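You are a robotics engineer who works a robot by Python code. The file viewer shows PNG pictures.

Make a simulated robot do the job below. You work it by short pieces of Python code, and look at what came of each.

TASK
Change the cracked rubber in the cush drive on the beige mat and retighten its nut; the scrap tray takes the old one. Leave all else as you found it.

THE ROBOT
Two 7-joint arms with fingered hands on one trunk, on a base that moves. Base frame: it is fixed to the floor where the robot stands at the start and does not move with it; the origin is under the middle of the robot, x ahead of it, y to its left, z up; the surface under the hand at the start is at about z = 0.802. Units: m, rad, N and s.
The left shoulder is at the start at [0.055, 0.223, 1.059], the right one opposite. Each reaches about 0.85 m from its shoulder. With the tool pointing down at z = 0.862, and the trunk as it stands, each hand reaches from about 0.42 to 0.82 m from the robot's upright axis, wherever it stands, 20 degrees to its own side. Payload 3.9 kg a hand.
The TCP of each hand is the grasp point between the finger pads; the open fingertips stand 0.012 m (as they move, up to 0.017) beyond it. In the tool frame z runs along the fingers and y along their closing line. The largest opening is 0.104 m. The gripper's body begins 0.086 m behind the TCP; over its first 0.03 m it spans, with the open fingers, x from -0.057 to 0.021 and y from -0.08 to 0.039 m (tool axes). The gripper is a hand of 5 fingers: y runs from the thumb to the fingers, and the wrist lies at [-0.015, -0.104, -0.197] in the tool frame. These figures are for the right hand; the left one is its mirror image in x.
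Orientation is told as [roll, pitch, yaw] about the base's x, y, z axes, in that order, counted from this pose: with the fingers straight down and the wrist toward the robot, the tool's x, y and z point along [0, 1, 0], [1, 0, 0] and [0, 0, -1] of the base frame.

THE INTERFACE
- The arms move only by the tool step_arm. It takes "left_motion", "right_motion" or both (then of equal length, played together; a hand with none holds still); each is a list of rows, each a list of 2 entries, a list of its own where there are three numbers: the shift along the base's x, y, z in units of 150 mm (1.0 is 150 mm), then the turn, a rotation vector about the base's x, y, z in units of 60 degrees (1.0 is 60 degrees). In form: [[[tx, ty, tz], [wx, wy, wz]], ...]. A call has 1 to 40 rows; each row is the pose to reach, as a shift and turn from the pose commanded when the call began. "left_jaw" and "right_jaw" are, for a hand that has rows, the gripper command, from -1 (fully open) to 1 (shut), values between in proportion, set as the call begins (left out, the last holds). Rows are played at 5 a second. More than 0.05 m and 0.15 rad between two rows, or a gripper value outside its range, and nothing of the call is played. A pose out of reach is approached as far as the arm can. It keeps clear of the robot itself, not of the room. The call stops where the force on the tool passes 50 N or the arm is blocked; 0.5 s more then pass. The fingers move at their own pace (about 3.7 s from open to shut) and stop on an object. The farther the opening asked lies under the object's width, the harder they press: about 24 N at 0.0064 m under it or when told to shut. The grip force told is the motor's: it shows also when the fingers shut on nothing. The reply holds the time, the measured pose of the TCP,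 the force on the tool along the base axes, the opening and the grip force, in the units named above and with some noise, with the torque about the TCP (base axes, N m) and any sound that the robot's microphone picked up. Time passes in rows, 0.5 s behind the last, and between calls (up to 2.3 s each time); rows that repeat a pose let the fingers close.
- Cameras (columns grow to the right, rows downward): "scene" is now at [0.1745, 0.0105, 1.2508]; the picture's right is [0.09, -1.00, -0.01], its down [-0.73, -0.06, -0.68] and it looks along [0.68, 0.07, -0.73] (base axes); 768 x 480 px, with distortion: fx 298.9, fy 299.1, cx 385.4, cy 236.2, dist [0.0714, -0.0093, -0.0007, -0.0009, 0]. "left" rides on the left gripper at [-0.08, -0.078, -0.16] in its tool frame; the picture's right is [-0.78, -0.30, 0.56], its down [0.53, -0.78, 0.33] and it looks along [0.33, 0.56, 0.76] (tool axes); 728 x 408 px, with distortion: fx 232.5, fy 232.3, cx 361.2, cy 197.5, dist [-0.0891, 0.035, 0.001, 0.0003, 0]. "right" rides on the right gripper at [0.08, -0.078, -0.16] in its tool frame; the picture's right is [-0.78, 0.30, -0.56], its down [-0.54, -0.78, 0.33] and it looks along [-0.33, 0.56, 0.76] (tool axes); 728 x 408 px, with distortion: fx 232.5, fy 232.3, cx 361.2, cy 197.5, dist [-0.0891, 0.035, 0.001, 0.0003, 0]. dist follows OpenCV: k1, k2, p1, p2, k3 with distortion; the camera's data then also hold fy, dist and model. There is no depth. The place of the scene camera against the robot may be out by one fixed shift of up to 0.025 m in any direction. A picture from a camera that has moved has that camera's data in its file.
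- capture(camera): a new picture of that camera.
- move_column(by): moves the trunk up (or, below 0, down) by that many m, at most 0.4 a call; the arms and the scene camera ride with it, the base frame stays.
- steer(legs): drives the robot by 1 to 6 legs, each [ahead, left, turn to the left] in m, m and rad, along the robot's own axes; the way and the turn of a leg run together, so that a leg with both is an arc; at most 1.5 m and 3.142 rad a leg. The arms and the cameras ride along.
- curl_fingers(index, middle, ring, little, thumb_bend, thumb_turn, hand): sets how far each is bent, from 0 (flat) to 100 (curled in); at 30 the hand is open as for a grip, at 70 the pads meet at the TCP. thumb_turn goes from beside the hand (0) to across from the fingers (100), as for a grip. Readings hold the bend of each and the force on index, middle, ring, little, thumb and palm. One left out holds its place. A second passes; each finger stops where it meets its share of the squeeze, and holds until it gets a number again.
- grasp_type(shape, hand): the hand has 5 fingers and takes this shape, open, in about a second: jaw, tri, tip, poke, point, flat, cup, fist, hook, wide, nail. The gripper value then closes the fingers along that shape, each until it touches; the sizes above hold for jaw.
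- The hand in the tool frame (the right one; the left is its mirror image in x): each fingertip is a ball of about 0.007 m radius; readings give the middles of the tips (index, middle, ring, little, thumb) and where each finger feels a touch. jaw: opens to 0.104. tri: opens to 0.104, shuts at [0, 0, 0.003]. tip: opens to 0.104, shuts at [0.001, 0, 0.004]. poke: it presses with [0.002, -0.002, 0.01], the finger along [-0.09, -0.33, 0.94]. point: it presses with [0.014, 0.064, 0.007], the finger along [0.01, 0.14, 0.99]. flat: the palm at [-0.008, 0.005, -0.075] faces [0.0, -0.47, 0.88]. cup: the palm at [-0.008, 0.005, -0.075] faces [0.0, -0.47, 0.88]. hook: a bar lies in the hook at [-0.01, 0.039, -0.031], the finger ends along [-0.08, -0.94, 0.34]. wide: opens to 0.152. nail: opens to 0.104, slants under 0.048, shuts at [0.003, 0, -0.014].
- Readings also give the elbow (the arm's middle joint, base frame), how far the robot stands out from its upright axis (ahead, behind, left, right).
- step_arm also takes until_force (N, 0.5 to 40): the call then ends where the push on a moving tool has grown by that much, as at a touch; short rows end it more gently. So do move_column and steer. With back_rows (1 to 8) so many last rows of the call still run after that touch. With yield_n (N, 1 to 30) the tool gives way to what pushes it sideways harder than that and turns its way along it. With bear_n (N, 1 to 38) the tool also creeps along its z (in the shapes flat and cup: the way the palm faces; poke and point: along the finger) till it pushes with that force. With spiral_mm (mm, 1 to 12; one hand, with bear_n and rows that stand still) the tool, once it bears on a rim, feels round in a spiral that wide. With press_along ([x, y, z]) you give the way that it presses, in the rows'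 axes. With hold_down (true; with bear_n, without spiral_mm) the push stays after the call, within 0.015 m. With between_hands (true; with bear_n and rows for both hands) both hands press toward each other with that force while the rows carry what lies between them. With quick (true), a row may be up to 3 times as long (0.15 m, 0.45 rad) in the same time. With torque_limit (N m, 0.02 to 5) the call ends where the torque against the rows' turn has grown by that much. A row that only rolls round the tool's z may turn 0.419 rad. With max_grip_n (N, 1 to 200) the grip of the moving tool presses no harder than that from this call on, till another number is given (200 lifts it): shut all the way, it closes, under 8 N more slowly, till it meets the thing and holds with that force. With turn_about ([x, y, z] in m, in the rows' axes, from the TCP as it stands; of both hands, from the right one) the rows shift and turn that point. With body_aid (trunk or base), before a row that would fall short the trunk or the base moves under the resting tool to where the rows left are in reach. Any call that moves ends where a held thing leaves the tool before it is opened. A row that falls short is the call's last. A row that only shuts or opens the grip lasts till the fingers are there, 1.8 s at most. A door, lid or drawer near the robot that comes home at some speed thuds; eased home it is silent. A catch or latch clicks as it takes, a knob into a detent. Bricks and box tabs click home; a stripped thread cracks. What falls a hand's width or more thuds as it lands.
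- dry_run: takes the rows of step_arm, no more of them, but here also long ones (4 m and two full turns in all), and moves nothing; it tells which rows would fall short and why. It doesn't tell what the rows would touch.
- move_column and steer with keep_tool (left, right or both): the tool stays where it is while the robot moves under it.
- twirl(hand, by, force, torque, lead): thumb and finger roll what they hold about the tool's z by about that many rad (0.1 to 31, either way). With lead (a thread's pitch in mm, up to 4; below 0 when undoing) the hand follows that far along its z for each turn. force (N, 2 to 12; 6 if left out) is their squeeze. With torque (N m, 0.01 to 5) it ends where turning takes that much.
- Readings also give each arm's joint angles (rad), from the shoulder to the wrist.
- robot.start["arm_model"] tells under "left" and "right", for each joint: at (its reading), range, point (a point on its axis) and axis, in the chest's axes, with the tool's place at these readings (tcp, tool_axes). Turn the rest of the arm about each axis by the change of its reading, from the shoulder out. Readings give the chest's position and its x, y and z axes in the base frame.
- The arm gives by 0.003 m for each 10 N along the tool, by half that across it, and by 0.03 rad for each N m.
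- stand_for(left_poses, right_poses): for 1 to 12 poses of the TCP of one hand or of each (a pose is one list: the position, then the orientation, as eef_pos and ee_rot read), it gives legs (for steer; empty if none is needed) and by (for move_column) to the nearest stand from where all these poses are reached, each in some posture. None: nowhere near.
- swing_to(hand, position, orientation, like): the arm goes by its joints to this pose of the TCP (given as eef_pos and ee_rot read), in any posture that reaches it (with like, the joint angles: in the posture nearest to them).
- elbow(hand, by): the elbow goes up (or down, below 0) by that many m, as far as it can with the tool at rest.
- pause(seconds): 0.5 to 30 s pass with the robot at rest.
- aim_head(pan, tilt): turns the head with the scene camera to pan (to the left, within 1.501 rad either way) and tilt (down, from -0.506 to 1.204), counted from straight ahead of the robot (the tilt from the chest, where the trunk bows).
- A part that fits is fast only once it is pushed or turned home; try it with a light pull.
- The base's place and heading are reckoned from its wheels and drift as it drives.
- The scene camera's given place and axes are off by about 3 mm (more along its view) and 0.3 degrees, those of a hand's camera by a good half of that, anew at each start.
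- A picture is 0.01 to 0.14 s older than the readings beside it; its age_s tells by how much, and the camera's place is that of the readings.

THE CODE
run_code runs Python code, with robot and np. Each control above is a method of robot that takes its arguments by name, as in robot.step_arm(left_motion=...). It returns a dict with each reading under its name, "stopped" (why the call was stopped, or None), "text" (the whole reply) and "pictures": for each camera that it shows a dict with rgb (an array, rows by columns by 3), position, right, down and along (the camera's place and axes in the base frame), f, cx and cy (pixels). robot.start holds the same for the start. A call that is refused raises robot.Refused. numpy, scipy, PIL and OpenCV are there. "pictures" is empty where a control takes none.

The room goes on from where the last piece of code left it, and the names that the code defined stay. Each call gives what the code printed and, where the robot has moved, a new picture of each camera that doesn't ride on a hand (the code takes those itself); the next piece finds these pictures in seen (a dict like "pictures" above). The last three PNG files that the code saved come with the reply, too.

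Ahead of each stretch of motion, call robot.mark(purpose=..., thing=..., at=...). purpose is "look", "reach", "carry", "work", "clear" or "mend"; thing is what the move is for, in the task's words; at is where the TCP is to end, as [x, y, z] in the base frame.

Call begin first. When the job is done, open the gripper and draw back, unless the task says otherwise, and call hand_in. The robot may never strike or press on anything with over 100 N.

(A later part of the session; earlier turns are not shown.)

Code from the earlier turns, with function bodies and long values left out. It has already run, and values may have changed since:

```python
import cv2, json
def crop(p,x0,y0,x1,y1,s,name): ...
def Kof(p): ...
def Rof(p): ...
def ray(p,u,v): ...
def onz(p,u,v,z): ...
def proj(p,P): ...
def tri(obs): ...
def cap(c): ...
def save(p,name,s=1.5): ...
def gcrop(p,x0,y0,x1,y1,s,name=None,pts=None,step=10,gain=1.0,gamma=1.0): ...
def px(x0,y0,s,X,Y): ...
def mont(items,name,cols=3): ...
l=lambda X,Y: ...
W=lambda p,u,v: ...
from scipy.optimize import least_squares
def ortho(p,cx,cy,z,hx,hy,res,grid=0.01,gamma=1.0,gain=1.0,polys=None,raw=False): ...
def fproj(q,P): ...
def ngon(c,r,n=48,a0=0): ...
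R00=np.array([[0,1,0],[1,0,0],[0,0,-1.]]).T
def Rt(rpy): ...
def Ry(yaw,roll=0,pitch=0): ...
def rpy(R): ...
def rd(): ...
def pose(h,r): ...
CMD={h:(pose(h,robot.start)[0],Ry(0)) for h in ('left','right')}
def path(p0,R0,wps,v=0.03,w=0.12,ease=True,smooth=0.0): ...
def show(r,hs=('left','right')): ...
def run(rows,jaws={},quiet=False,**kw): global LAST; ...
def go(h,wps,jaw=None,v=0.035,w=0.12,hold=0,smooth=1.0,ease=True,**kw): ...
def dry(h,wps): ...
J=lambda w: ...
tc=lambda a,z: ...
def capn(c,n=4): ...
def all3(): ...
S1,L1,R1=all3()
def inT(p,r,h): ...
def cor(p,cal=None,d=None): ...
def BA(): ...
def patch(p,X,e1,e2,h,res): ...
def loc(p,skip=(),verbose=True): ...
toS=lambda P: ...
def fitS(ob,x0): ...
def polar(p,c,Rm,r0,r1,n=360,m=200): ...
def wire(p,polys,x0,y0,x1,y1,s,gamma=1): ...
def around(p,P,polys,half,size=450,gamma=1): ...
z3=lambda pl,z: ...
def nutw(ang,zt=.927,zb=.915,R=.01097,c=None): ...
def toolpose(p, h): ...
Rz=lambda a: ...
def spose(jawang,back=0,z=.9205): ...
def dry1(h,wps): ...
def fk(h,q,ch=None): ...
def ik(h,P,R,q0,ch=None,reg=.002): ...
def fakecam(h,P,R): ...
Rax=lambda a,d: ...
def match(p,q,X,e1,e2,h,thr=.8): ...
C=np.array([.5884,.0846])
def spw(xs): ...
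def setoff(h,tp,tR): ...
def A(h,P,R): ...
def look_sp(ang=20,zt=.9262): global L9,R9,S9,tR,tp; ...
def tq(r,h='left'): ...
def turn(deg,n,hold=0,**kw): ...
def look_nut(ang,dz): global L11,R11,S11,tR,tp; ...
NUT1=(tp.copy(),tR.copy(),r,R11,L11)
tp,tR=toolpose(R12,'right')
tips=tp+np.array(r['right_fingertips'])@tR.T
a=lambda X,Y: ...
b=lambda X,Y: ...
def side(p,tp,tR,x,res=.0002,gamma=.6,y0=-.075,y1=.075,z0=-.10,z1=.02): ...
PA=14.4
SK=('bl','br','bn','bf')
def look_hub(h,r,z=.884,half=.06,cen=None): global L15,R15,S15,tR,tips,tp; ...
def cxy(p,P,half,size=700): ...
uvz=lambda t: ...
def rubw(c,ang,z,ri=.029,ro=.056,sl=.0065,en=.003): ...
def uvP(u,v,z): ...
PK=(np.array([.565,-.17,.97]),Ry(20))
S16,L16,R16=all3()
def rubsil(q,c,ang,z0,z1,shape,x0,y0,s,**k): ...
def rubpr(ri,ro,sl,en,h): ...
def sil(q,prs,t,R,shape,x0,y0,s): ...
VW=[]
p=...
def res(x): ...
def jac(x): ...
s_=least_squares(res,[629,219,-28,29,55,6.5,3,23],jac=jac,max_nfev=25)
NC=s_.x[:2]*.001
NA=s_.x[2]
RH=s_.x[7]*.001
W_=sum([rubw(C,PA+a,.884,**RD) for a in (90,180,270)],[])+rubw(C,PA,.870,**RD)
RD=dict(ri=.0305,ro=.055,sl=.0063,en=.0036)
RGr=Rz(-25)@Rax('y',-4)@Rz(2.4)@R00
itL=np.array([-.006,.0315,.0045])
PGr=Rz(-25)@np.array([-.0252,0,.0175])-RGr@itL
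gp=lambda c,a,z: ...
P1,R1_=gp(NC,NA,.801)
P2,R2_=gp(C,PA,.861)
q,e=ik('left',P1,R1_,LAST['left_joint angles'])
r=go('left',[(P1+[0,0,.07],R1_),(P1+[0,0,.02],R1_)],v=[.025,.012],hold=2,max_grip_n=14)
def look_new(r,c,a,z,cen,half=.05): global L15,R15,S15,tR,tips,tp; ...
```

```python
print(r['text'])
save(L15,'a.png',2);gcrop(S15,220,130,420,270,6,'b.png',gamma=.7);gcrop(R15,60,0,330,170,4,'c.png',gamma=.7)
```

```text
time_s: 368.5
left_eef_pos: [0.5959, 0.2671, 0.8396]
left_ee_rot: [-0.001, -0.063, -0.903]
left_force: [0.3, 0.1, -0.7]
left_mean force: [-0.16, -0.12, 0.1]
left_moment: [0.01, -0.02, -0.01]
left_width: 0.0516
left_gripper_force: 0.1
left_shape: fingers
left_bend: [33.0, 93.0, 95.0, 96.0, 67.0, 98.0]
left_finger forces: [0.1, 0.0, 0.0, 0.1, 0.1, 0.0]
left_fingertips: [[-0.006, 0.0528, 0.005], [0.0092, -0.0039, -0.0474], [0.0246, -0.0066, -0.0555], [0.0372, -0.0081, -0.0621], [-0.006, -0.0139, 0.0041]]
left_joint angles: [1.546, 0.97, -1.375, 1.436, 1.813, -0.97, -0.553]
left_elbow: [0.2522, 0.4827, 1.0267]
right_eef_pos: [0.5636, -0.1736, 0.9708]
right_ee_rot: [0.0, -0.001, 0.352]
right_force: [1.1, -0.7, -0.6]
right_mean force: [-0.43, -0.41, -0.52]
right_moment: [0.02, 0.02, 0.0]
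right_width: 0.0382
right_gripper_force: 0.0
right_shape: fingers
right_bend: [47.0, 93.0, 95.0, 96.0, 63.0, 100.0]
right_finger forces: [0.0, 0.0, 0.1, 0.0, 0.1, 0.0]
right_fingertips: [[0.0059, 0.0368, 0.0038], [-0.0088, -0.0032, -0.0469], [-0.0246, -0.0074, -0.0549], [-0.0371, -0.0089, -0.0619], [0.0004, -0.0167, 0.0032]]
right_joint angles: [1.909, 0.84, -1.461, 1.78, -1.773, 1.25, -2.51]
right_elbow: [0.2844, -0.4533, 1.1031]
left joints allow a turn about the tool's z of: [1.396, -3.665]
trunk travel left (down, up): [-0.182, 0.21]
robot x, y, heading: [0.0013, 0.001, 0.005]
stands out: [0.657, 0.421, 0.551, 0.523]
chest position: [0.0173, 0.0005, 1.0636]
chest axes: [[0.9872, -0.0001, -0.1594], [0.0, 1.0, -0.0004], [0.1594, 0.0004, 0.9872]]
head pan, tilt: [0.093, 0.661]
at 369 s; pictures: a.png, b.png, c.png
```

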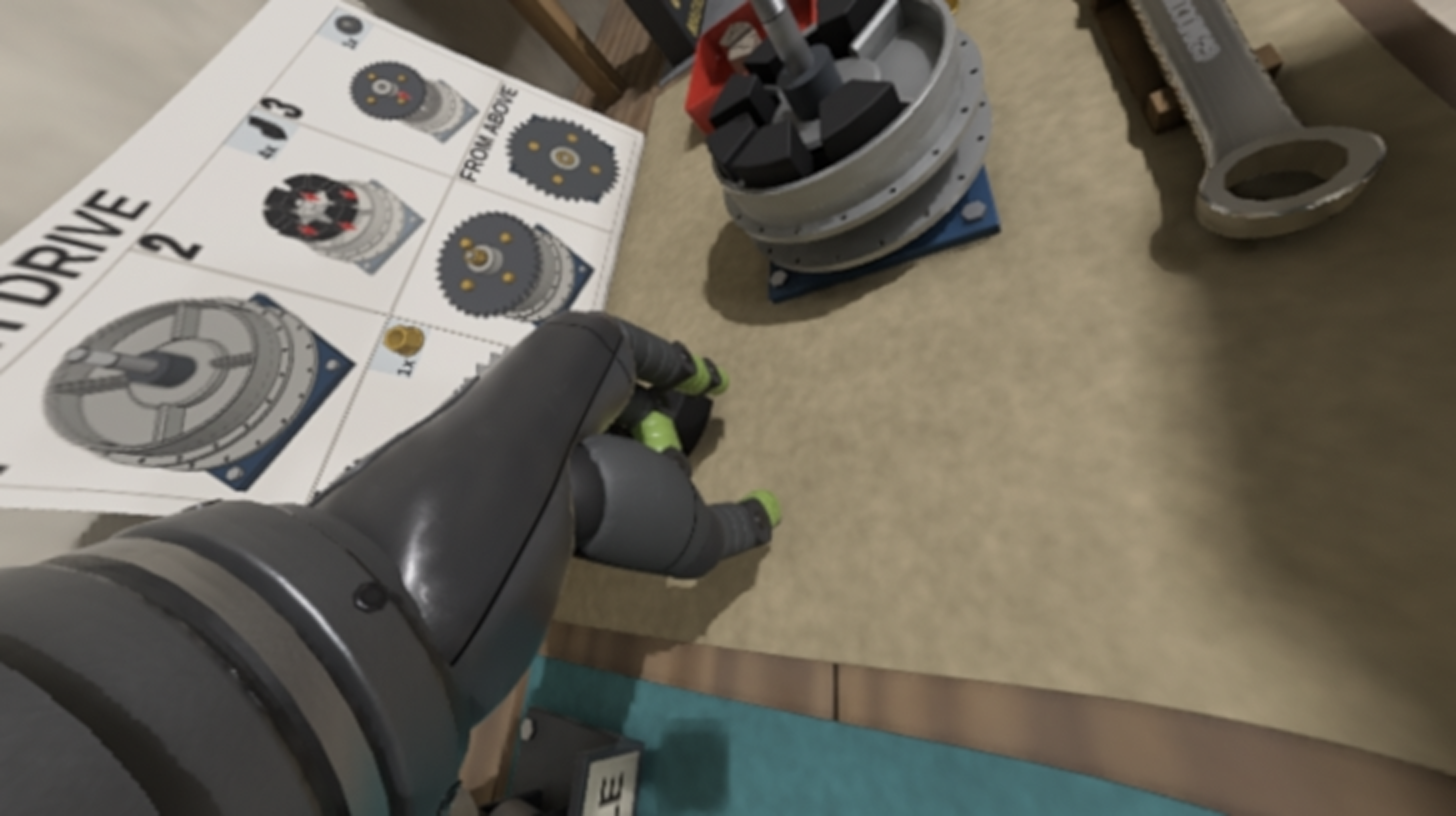

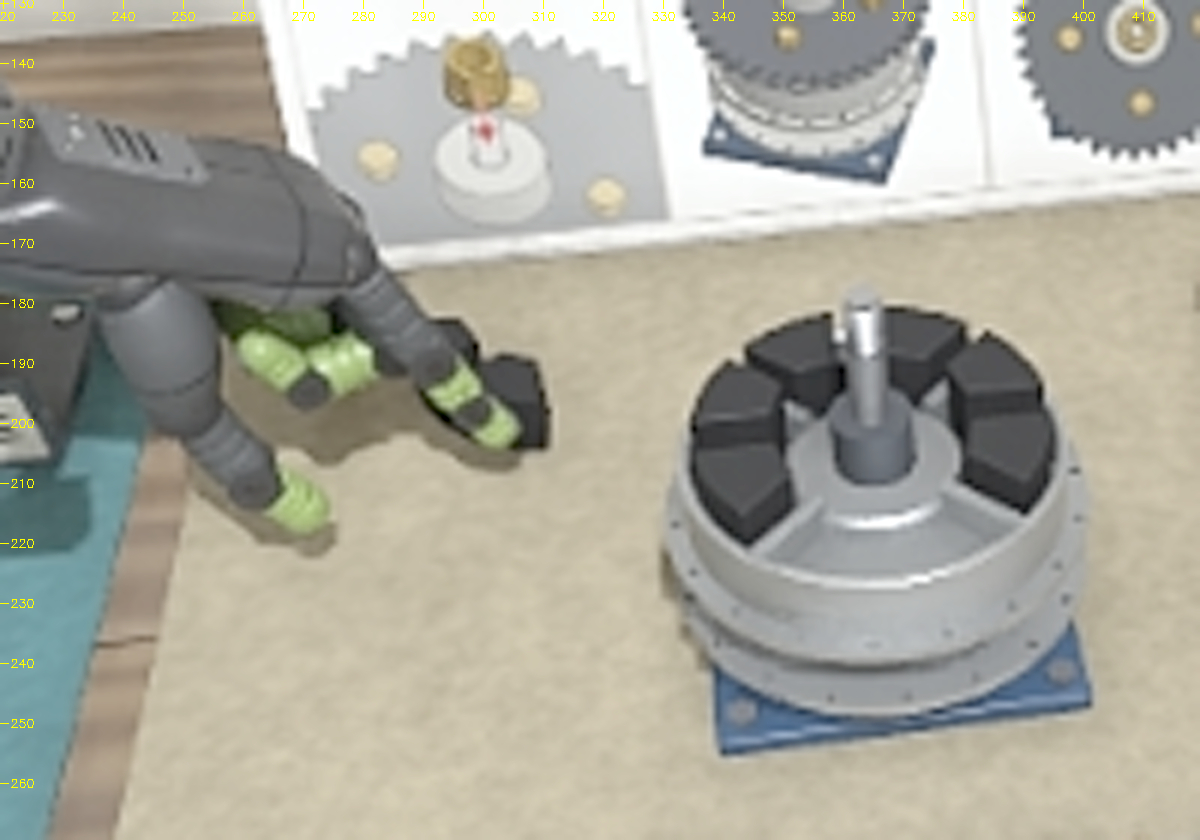

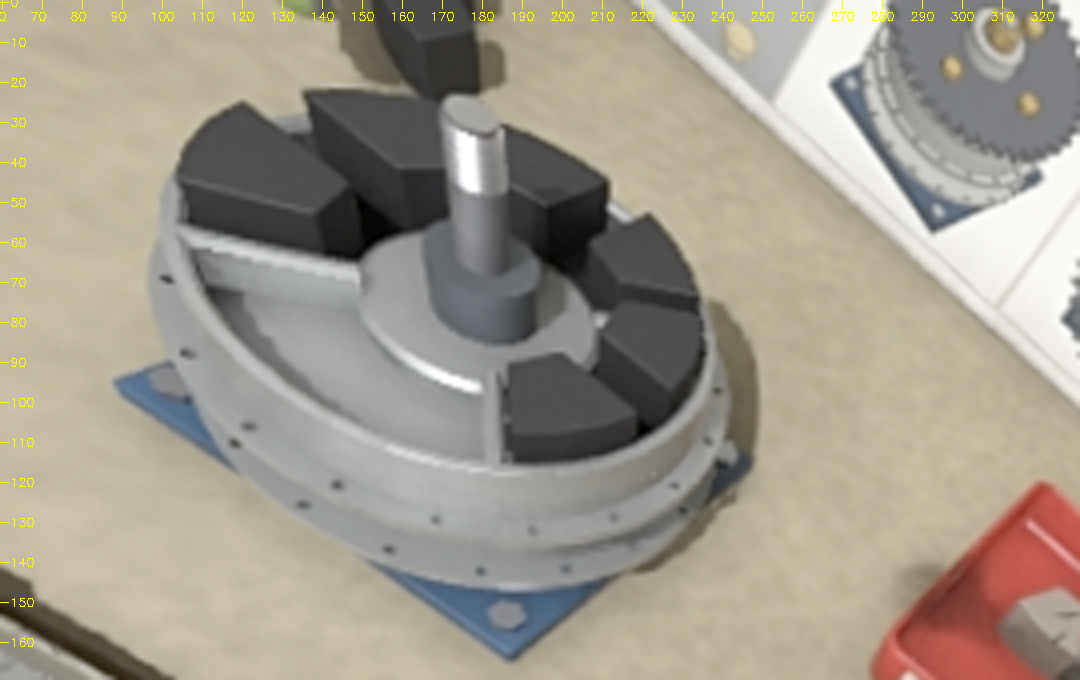

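```python
Lw=rubw((0,0),0,0,**RD);Rl=Lw[1];ie,oe,isl=np.array(Rl[5]),np.array(Rl[6]),np.array(Rl[0]);up=np.array([0,0,.023])
ob=[(S15,oe,(310.7,204.1)),(R15,oe+up,(162.8,9.5)),(R15,ie+up,(178,6.5)),(R15,ie,(179.5,23)),(L15,oe,(355.7,200.3)),(S15,ie+up,(309,189.7)),(S15,np.array(Lw[0][5])+up,(296.3,182.5))]
f=lambda x:np.concatenate([fproj(cor(p),np.array([x[0],x[1],.801])+Rz(x[2])@P)[0]-uv for p,P,uv in ob])
s_=least_squares(f,[.7,.22,-28],x_scale=[.001,.001,1]);print(s_.x,s_.fun.round(1))
NC=s_.x[:2];NA=s_.x[2];P1,R1_=gp(NC,NA,.801);print(P1)
dry('left',[(P1+[0,0,.03],R1_),(P1,R1_),(P1+[0,0,.13],R1_),(P2+[0,0,.07],R2_),(P2,R2_)])
q,e=ik('left',P1,R1_,LAST['left_joint angles']);print(q,fk('left',q)[2][3:],e)
print(tri([(cor(S16),131,62),(cor(L16),164,232)]))
```

```text
[  0.7082   0.2304 -30.8783] [-0.4  1.1  1.   0.7  1.   0.5  0.7 -1.4  1.6  1.8 -0.6  0.3  0.2  1.4]
[0.6801 0.2804 0.8208]
every row is in reach
left fingertips at the last pose, as now bent (base frame): [[0.584, 0.087, 0.879], [0.526, 0.111, 0.927], [0.525, 0.127, 0.935], [0.525, 0.139, 0.942], [0.518, 0.097, 0.875]]
[ 1.5343  0.67   -1.312   0.8421  1.916  -1.0893 -0.9176] [[0.3206 0.4109 1.0137]
 [0.4192 0.4156 1.0098]
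 [0.6224 0.3844 1.0102]
 [0.6437 0.3553 0.9687]] 5.6034202790955475e-05
(array([0.6521, 0.438 , 1.0721]), [0.0005, 0.0005])
at 369 s; pictures: scene
```

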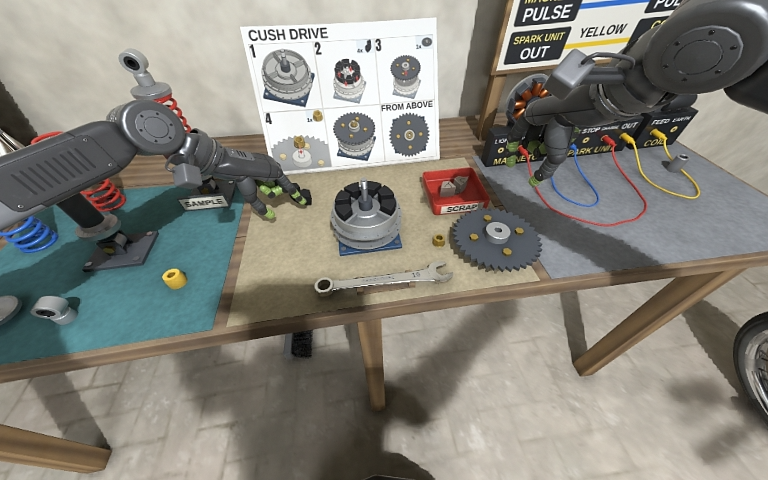

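```python
LA=25
RGr=Rz(LA)@Rax('y',-4)@Rz(2.4)@R00
PGr=Rz(LA)@np.array([-.0252,0,.0175])-RGr@itL
P1,R1_=gp(NC,NA,.801);P2,R2_=gp(C,PA,.861);print(P1,P2)
for P,R in ((P1,R1_),(P2,R2_)):
    q,e=ik('left',P,R,LAST['left_joint angles']);print(q,fk('left',q)[2][3:],e)
txt=dry1('left',[(P1+[0,0,.03],R1_),(P1,R1_)]);print(txt)
assert txt.startswith('every')
robot.mark(purpose='reach',thing='new rubber',at=list(map(float,P1)))
p=CMD['left'][0]
rows=path(*CMD['left'],[((p+P1)/2+[-.015,0,.025],Rz(-24)@R1_),(P1+[0,0,.025],R1_)],.02,.12,smooth=1);rows+=[rows[-1]]
r=run({'left':rows,'right':path(*CMD['right'],[(CMD['right'][0]+[0,-.04,0],None)],.006)})
r=robot.curl_fingers(index=47,thumb_bend=66,hand='left')
def look_new(r,c,a,z,cen,half=.05):
    global S15,L15,R15,tp,tR,tips
    S15,L15,R15=all3()
    for p in (S15,L15,R15): loc(p,skip=SK)
    tp,tR=toolpose(L15,'left');tips=(tp+np.array(r['left_fingertips'])@tR.T)[[0,4]];print('tool',tp,np.degrees(rpy(tR)),r['left_bend'])
    print('tips in lobe frame',[(Rz(a+LA).T@(t-[c[0],c[1],z])) for t in tips])
    W_=rubw(c,a,z+.023,**RD)
    mont([around(p,cen,W_,half,700,.55) for p in (L15,S15,R15)],'a.png',2)
look_new(r,NC,NA,.801,[.67,.25,.82])
```

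```text
[0.6519 0.2409 0.8208] [0.5413 0.0519 0.8808]
[ 1.4536  0.7954 -1.315   1.5235  0.915  -1.0576  0.7518] [[0.2913 0.443  0.9994]
 [0.3781 0.3958 1.0002]
 [0.5352 0.2637 1.0102]
 [0.5712 0.2614 0.9687]] 7.419631161713572e-05
[ 1.697   0.2379 -1.5047  1.6623  0.9028 -1.9871  1.9927] [[ 0.3788  0.2805  1.0519]
 [ 0.4128  0.1879  1.0574]
 [ 0.4431 -0.0151  1.0701]
 [ 0.47    0.0089  1.0287]] 8.261219280403562e-05
every row is in reach
t 371.4 stopped: None
left joints allow a turn about the tool's z of: [1.571, -2.094] | right joints allow a turn about the tool's z of: [2.793, -0.175]
left pos [0.6501, 0.2426, 0.8456] rot [ 0.1 -3.9 -3.7] F [0.8, 0.8, 0.6] M [-0.06, -0.03, 0.02] w 0.0525 gf 0.0 ff [0.0, 0.0, 0.0, 0.0, 0.0, 0.0]
   left joints allow a turn about the tool's z of [1.571, -2.094]
right pos [0.5648, -0.2118, 0.9694] rot [ 0.  -0.1 20.2] F [0.3, 0.2, -0.1] M [0.01, -0.02, 0.02] w 0.0382 gf 0.0 ff [0.1, 0.0, 0.0, 0.1, 0.0, 0.0]
   right joints allow a turn about the tool's z of [2.793, -0.175]
scene [ 0.     -0.0001  0.     -0.0001 -0.     -0.0001] {'basebolt_l': 0.0, 'basebolt_r': 0.1, 'mat_nl': 0.0, 'mat_nr': 0.1, 'card0': 0.1, 'card1': 0.0, 'card3': 0.0, 'card5': 0.0}
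no landmarks
right [-0.0001  0.0001  0.0001 -0.0002 -0.0005 -0.0008] {'mat_nr': 0.0, 'card0': 0.1}
tool [0.6506 0.2427 0.8451] [ 0.1607 -3.7753 -3.7571] [33.0, 93.0, 95.0, 96.0, 67.0, 98.0]
tips in lobe frame [array([-0.0054,  0.0023,  0.0426]), array([-0.0719, -0.0002,  0.0391])]
at 372 s; pictures: scene, a.png
```

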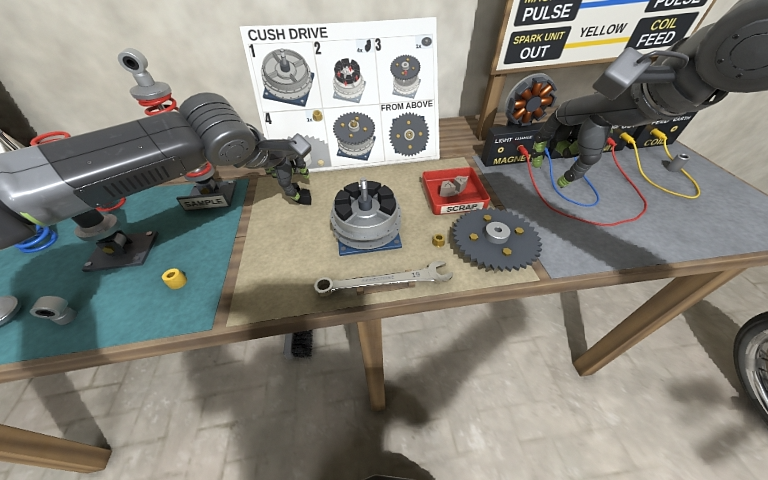

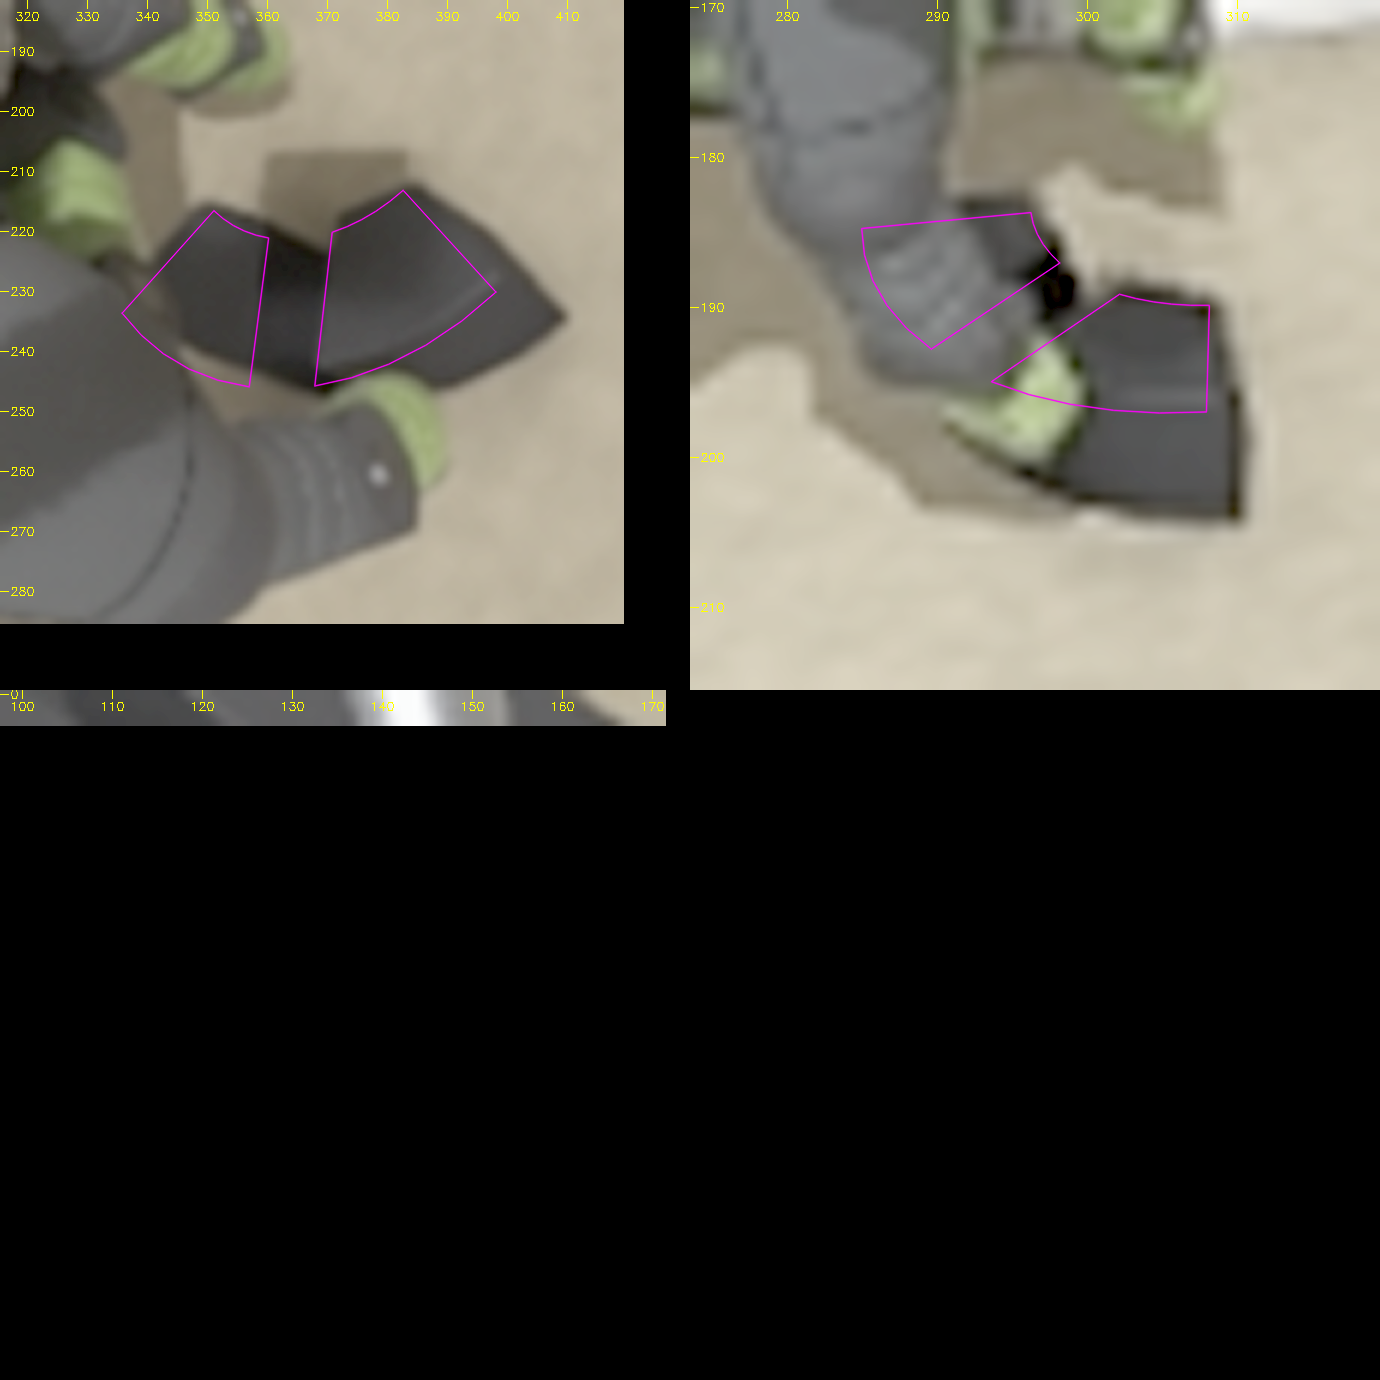

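```python
r=robot.curl_fingers(index=47,hand='left');show(r,['left']);print(r['left_fingertips'],r['left_bend'])
```

```text
t 373.1 stopped: None
left pos [0.65, 0.2427, 0.8456] rot [ 0.1 -3.9 -3.7] F [0.2, -0.7, 0.4] M [0.01, 0.01, -0.05] w 0.0526 gf 0.1 ff [0.1, 0.0, 0.1, 0.0, 0.0, 0.0]
   left_mean force [-0.24, -0.04, -0.02]
[[-0.0061, 0.0518, 0.0038], [0.0092, -0.0039, -0.0474], [0.0246, -0.0066, -0.0555], [0.0372, -0.0081, -0.0621], [-0.006, -0.0139, 0.0041]] [33.0, 93.0, 95.0, 96.0, 67.0, 98.0]
at 373 s; pictures: scene
```

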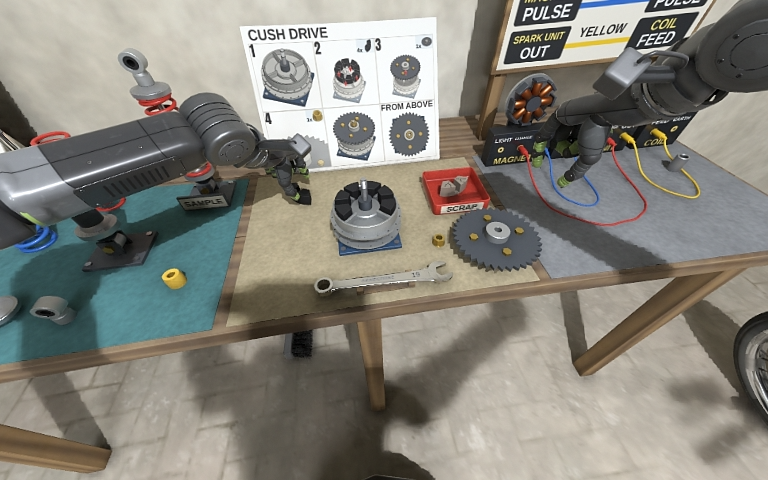

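```python
r=robot.curl_fingers(index=50,thumb_bend=68,hand='left');show(r,['left']);print(r['left_fingertips'],r['left_bend'])
```

```text
t 374.1 stopped: None
left pos [0.65, 0.2426, 0.8456] rot [ 0.1 -3.9 -3.7] F [0.6, 0.4, 0.2] M [-0.02, 0.02, 0.02] w 0.0444 gf 0.1 ff [0.1, 0.1, 0.1, 0.0, 0.0, 0.0]
   left_mean force [0.14, 0.12, 0.08]
[[-0.0056, 0.0476, 0.0052], [0.0092, -0.0039, -0.0474], [0.0246, -0.0066, -0.0555], [0.0372, -0.0081, -0.0621], [-0.0063, -0.0103, 0.0043]] [37.0, 93.0, 95.0, 96.0, 69.0, 98.0]
at 374 s; pictures: scene
```

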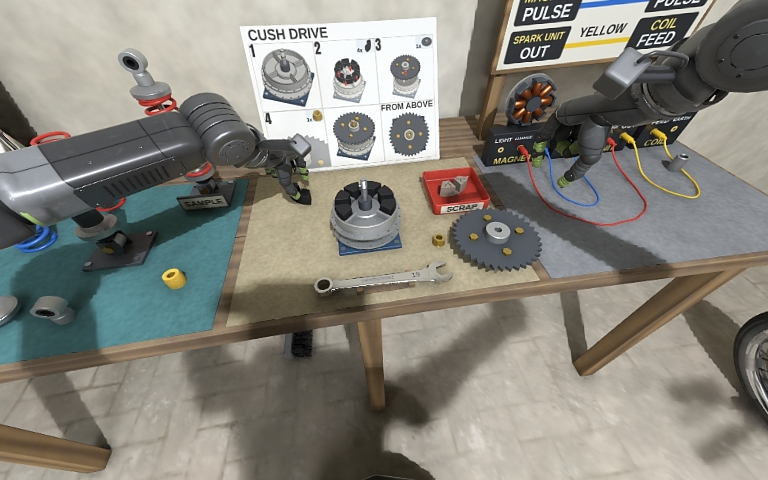

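```python
ob=[(L15,oe,(410.2,234.3)),(L15,oe+up,(398.5,228)),(L15,ie+up,(384,212)),(L15,np.array(Lw[0][5])+up,(350.5,215.3)),(L15,isl+up,(371.3,218.5))]
s_=least_squares(f,[*NC,NA],x_scale=[.001,.001,1]);print(s_.x,s_.fun.round(1))
NC=s_.x[:2];NA=s_.x[2];P1,R1_=gp(NC,NA,.801);setoff('left',tp,tR)
r=robot.curl_fingers(index=60,hand='left');print(r['left_fingertips'][0],r['left_bend'])
r=go('left',[A('left',P1+[0,0,.015],R1_),A('left',P1,R1_)],v=.006,until_force=3,hold=2)
look_new(r,NC,NA,.801,[.67,.25,.82])
```

```text
[  0.7096   0.2298 -29.9649] [-0.3  0.4  0.3 -0.1 -0.9 -0.6  1.   0.2  0.   0.1]
[-0.0063, 0.0262, 0.0074] [53.0, 93.0, 95.0, 96.0, 69.0, 98.0]
t 376.6 stopped: stopped in row 4 (left hand): the force on the tool changed by as much as was asked; the commanded pose now lies on the row's line, as far along as the tool got
left joints allow a turn about the tool's z of: [1.571, -2.094] | stopped in row 4 (left hand): the force on the tool changed by as much as was asked; the commanded pose now lies on the row's line, as far along as the tool got
left pos [0.6539, 0.2395, 0.8376] rot [-0.3 -4.2 -2.9] F [-0.3, 1.1, 1.1] M [0.03, -0.03, 0.0] w 0.0217 gf 0.8 ff [1.2, 0.0, 0.0, 0.1, 0.0, 0.0]
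   left_touch [[-0.0061, 0.0248, 0.0118], None, None, None, None]
   left joints allow a turn about the tool's z of [1.571, -2.094]
scene [-0.     -0.0001  0.0001 -0.0002 -0.0001 -0.0001] {'basebolt_l': 0.0, 'basebolt_r': 0.1, 'mat_nl': 0.1, 'mat_nr': 0.1, 'card0': 0.1, 'card1': 0.0, 'card3': 0.0, 'card5': 0.0}
no landmarks
right [-0.0001  0.      0.0004 -0.0005 -0.0003 -0.0006] {'mat_nr': 0.1, 'card0': 0.1}
tool [0.6538 0.239  0.8389] [-0.3579 -4.145  -3.0331] [54.0, 93.0, 95.0, 96.0, 69.0, 98.0]
tips in lobe frame [array([-0.0299, -0.0013,  0.0332]), array([-0.0662, -0.0024,  0.0329])]
at 377 s; pictures: scene, a.png
```

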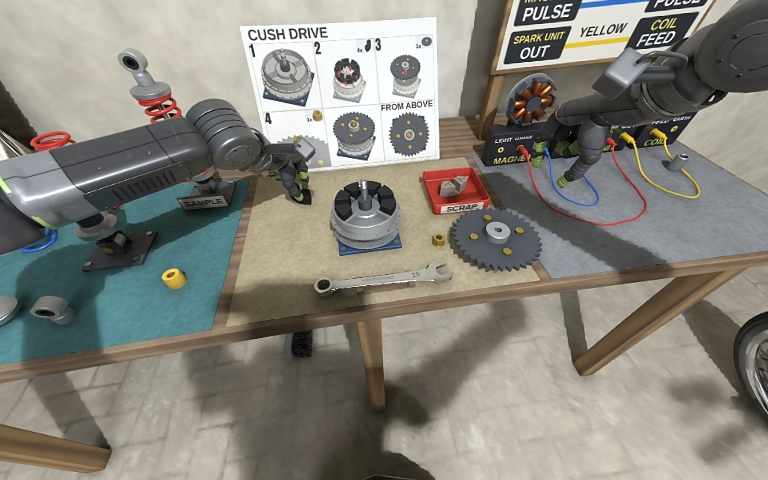

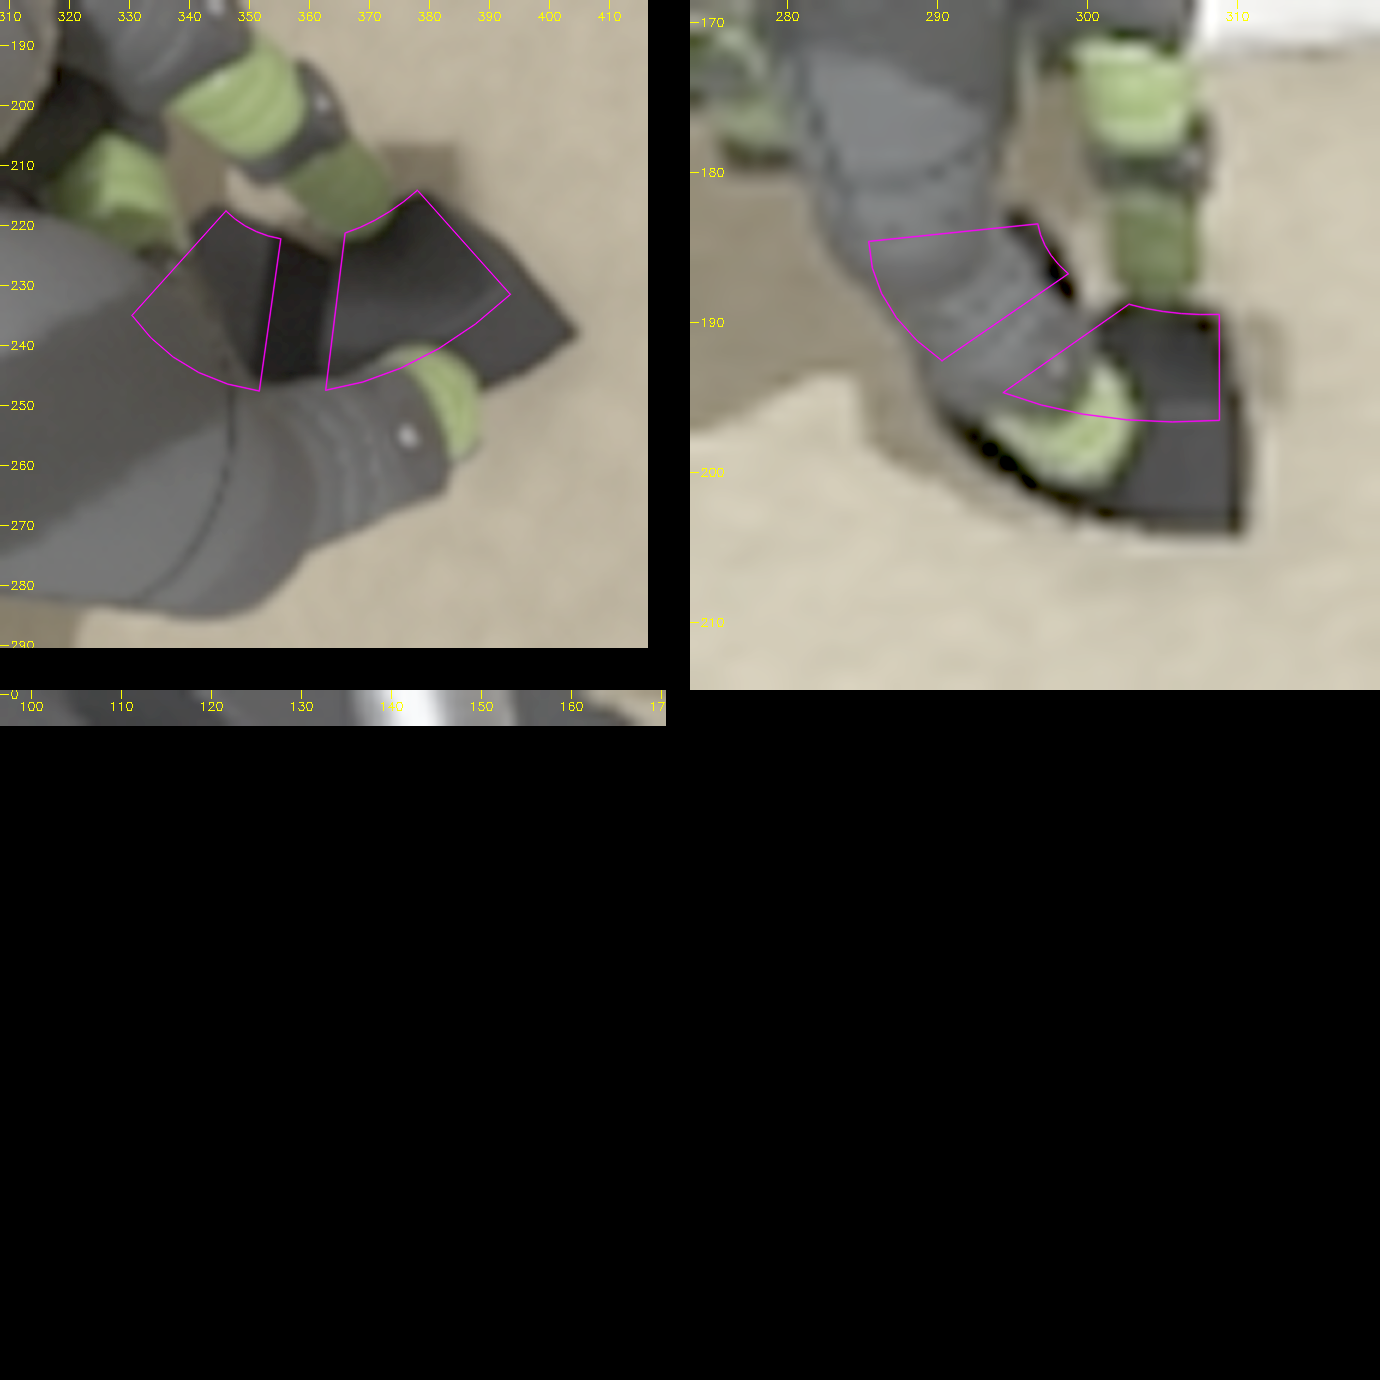

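```python
setoff('left',tp,tR)
r=robot.curl_fingers(index=55,hand='left');print(r['left_fingertips'][0],r['left_fingertips'][4],r['left_bend'])
RGr=Rz(LA)@Rax('y',-6)@Rz(1.5)@R00;itL=np.array([-.006,.0315,.007])
PGr=Rz(LA)@np.array([-.0252,0,.0175])-RGr@itL
P1,R1_=gp(NC,NA,.802)
if .034<r['left_fingertips'][0][1]<.05:
    r=go('left',[A('left',P1+[0,0,.012],R1_),A('left',P1,R1_)],v=.005,until_force=3,hold=2)
look_new(r,NC,NA,.802,[.67,.25,.82])
```

```text
[-0.0058, 0.0269, 0.0046] [-0.0063, -0.0103, 0.0043] [54.0, 93.0, 95.0, 96.0, 69.0, 98.0]
scene [-0.     -0.0001  0.     -0.0001 -0.0001 -0.0001] {'basebolt_l': 0.1, 'basebolt_r': 0.1, 'mat_nl': 0.0, 'mat_nr': 0.1, 'card0': 0.1, 'card1': 0.0, 'card3': 0.0, 'card5': 0.0}
no landmarks
right [-0.0001  0.0001  0.0001 -0.0003 -0.0005 -0.0009] {'mat_nr': 0.0, 'card0': 0.1}
tool [0.6533 0.239  0.8392] [-0.3398 -4.1027 -2.4316] [54.0, 93.0, 95.0, 96.0, 69.0, 98.0]
tips in lobe frame [array([-0.0295, -0.0004,  0.0346]), array([-0.0666, -0.0025,  0.0322])]
at 378 s; pictures: scene, a.png
```

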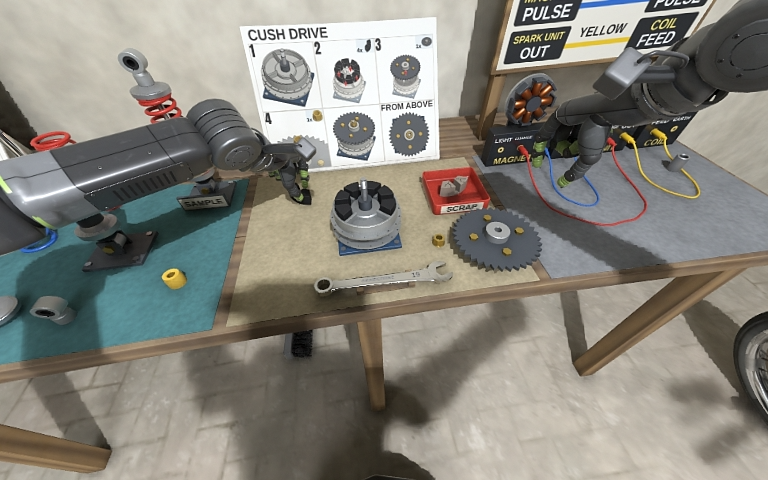

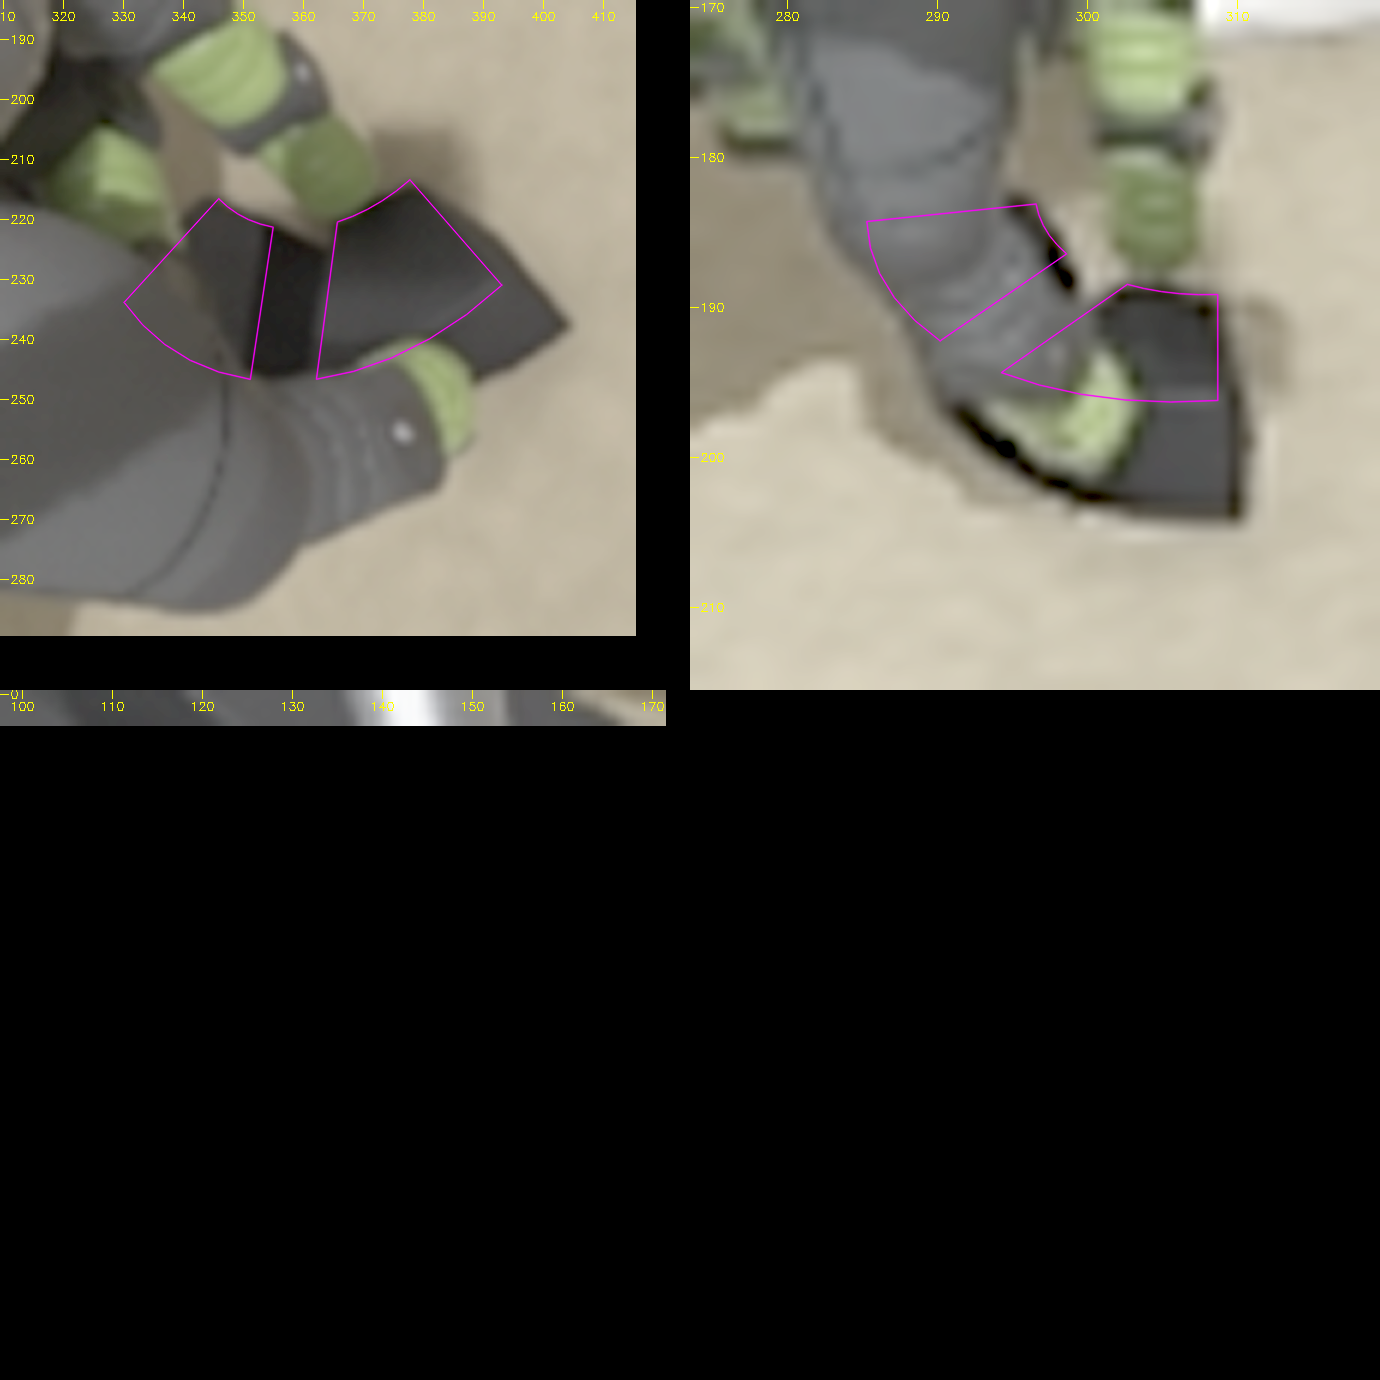

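```python
r=robot.curl_fingers(index=47,hand='left');print(r['left_fingertips'][0],r['left_fingertips'][4],r['left_bend'])
RGr=Rz(LA)@Rax('y',-4)@Rz(1.5)@R00;itL=np.array([-.006,.0315,.005])
PGr=Rz(LA)@np.array([-.0252,0,.0175])-RGr@itL
P1,R1_=gp(NC,NA,.802);setoff('left',tp,tR)
if .034<r['left_fingertips'][0][1]<.05:
    r=go('left',[A('left',P1+[0,0,.012],R1_),A('left',P1,R1_)],v=.005,until_force=3,hold=2)
look_new(r,NC,NA,.802,[.67,.25,.82])
```

```text
[-0.0063, 0.0367, 0.0042] [-0.0063, -0.0103, 0.0043] [47.0, 93.0, 95.0, 96.0, 69.0, 98.0]
t 380.4 stopped: None
left joints allow a turn about the tool's z of: [1.571, -2.094]
left pos [0.6532, 0.2402, 0.8212] rot [-0.3 -4.  -3.4] F [-0.3, 0.5, -0.5] M [-0.02, 0.01, -0.04] w 0.0328 gf 0.1 ff [0.1, 0.1, 0.0, 0.0, 0.1, 0.0]
   left_mean force [-0.33, -0.08, -0.01]
   left joints allow a turn about the tool's z of [1.571, -2.094]
scene [-0.     -0.0001  0.     -0.0002 -0.0001 -0.0002] {'basebolt_l': 0.0, 'basebolt_r': 0.1, 'mat_nl': 0.1, 'mat_nr': 0.1, 'card0': 0.1, 'card1': 0.0, 'card3': 0.0, 'card5': 0.0}
no landmarks
right [-0.0001  0.0001  0.0001 -0.0003 -0.0005 -0.0009] {'mat_nr': 0.0, 'card0': 0.1}
tool [0.6533 0.2402 0.8225] [-0.3414 -3.9664 -3.3673] [47.0, 93.0, 95.0, 96.0, 69.0, 98.0]
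tips in lobe frame [array([-0.0199,  0.0002,  0.0189]), array([-0.0668, -0.0011,  0.0155])]
at 380 s; pictures: scene, a.png
```

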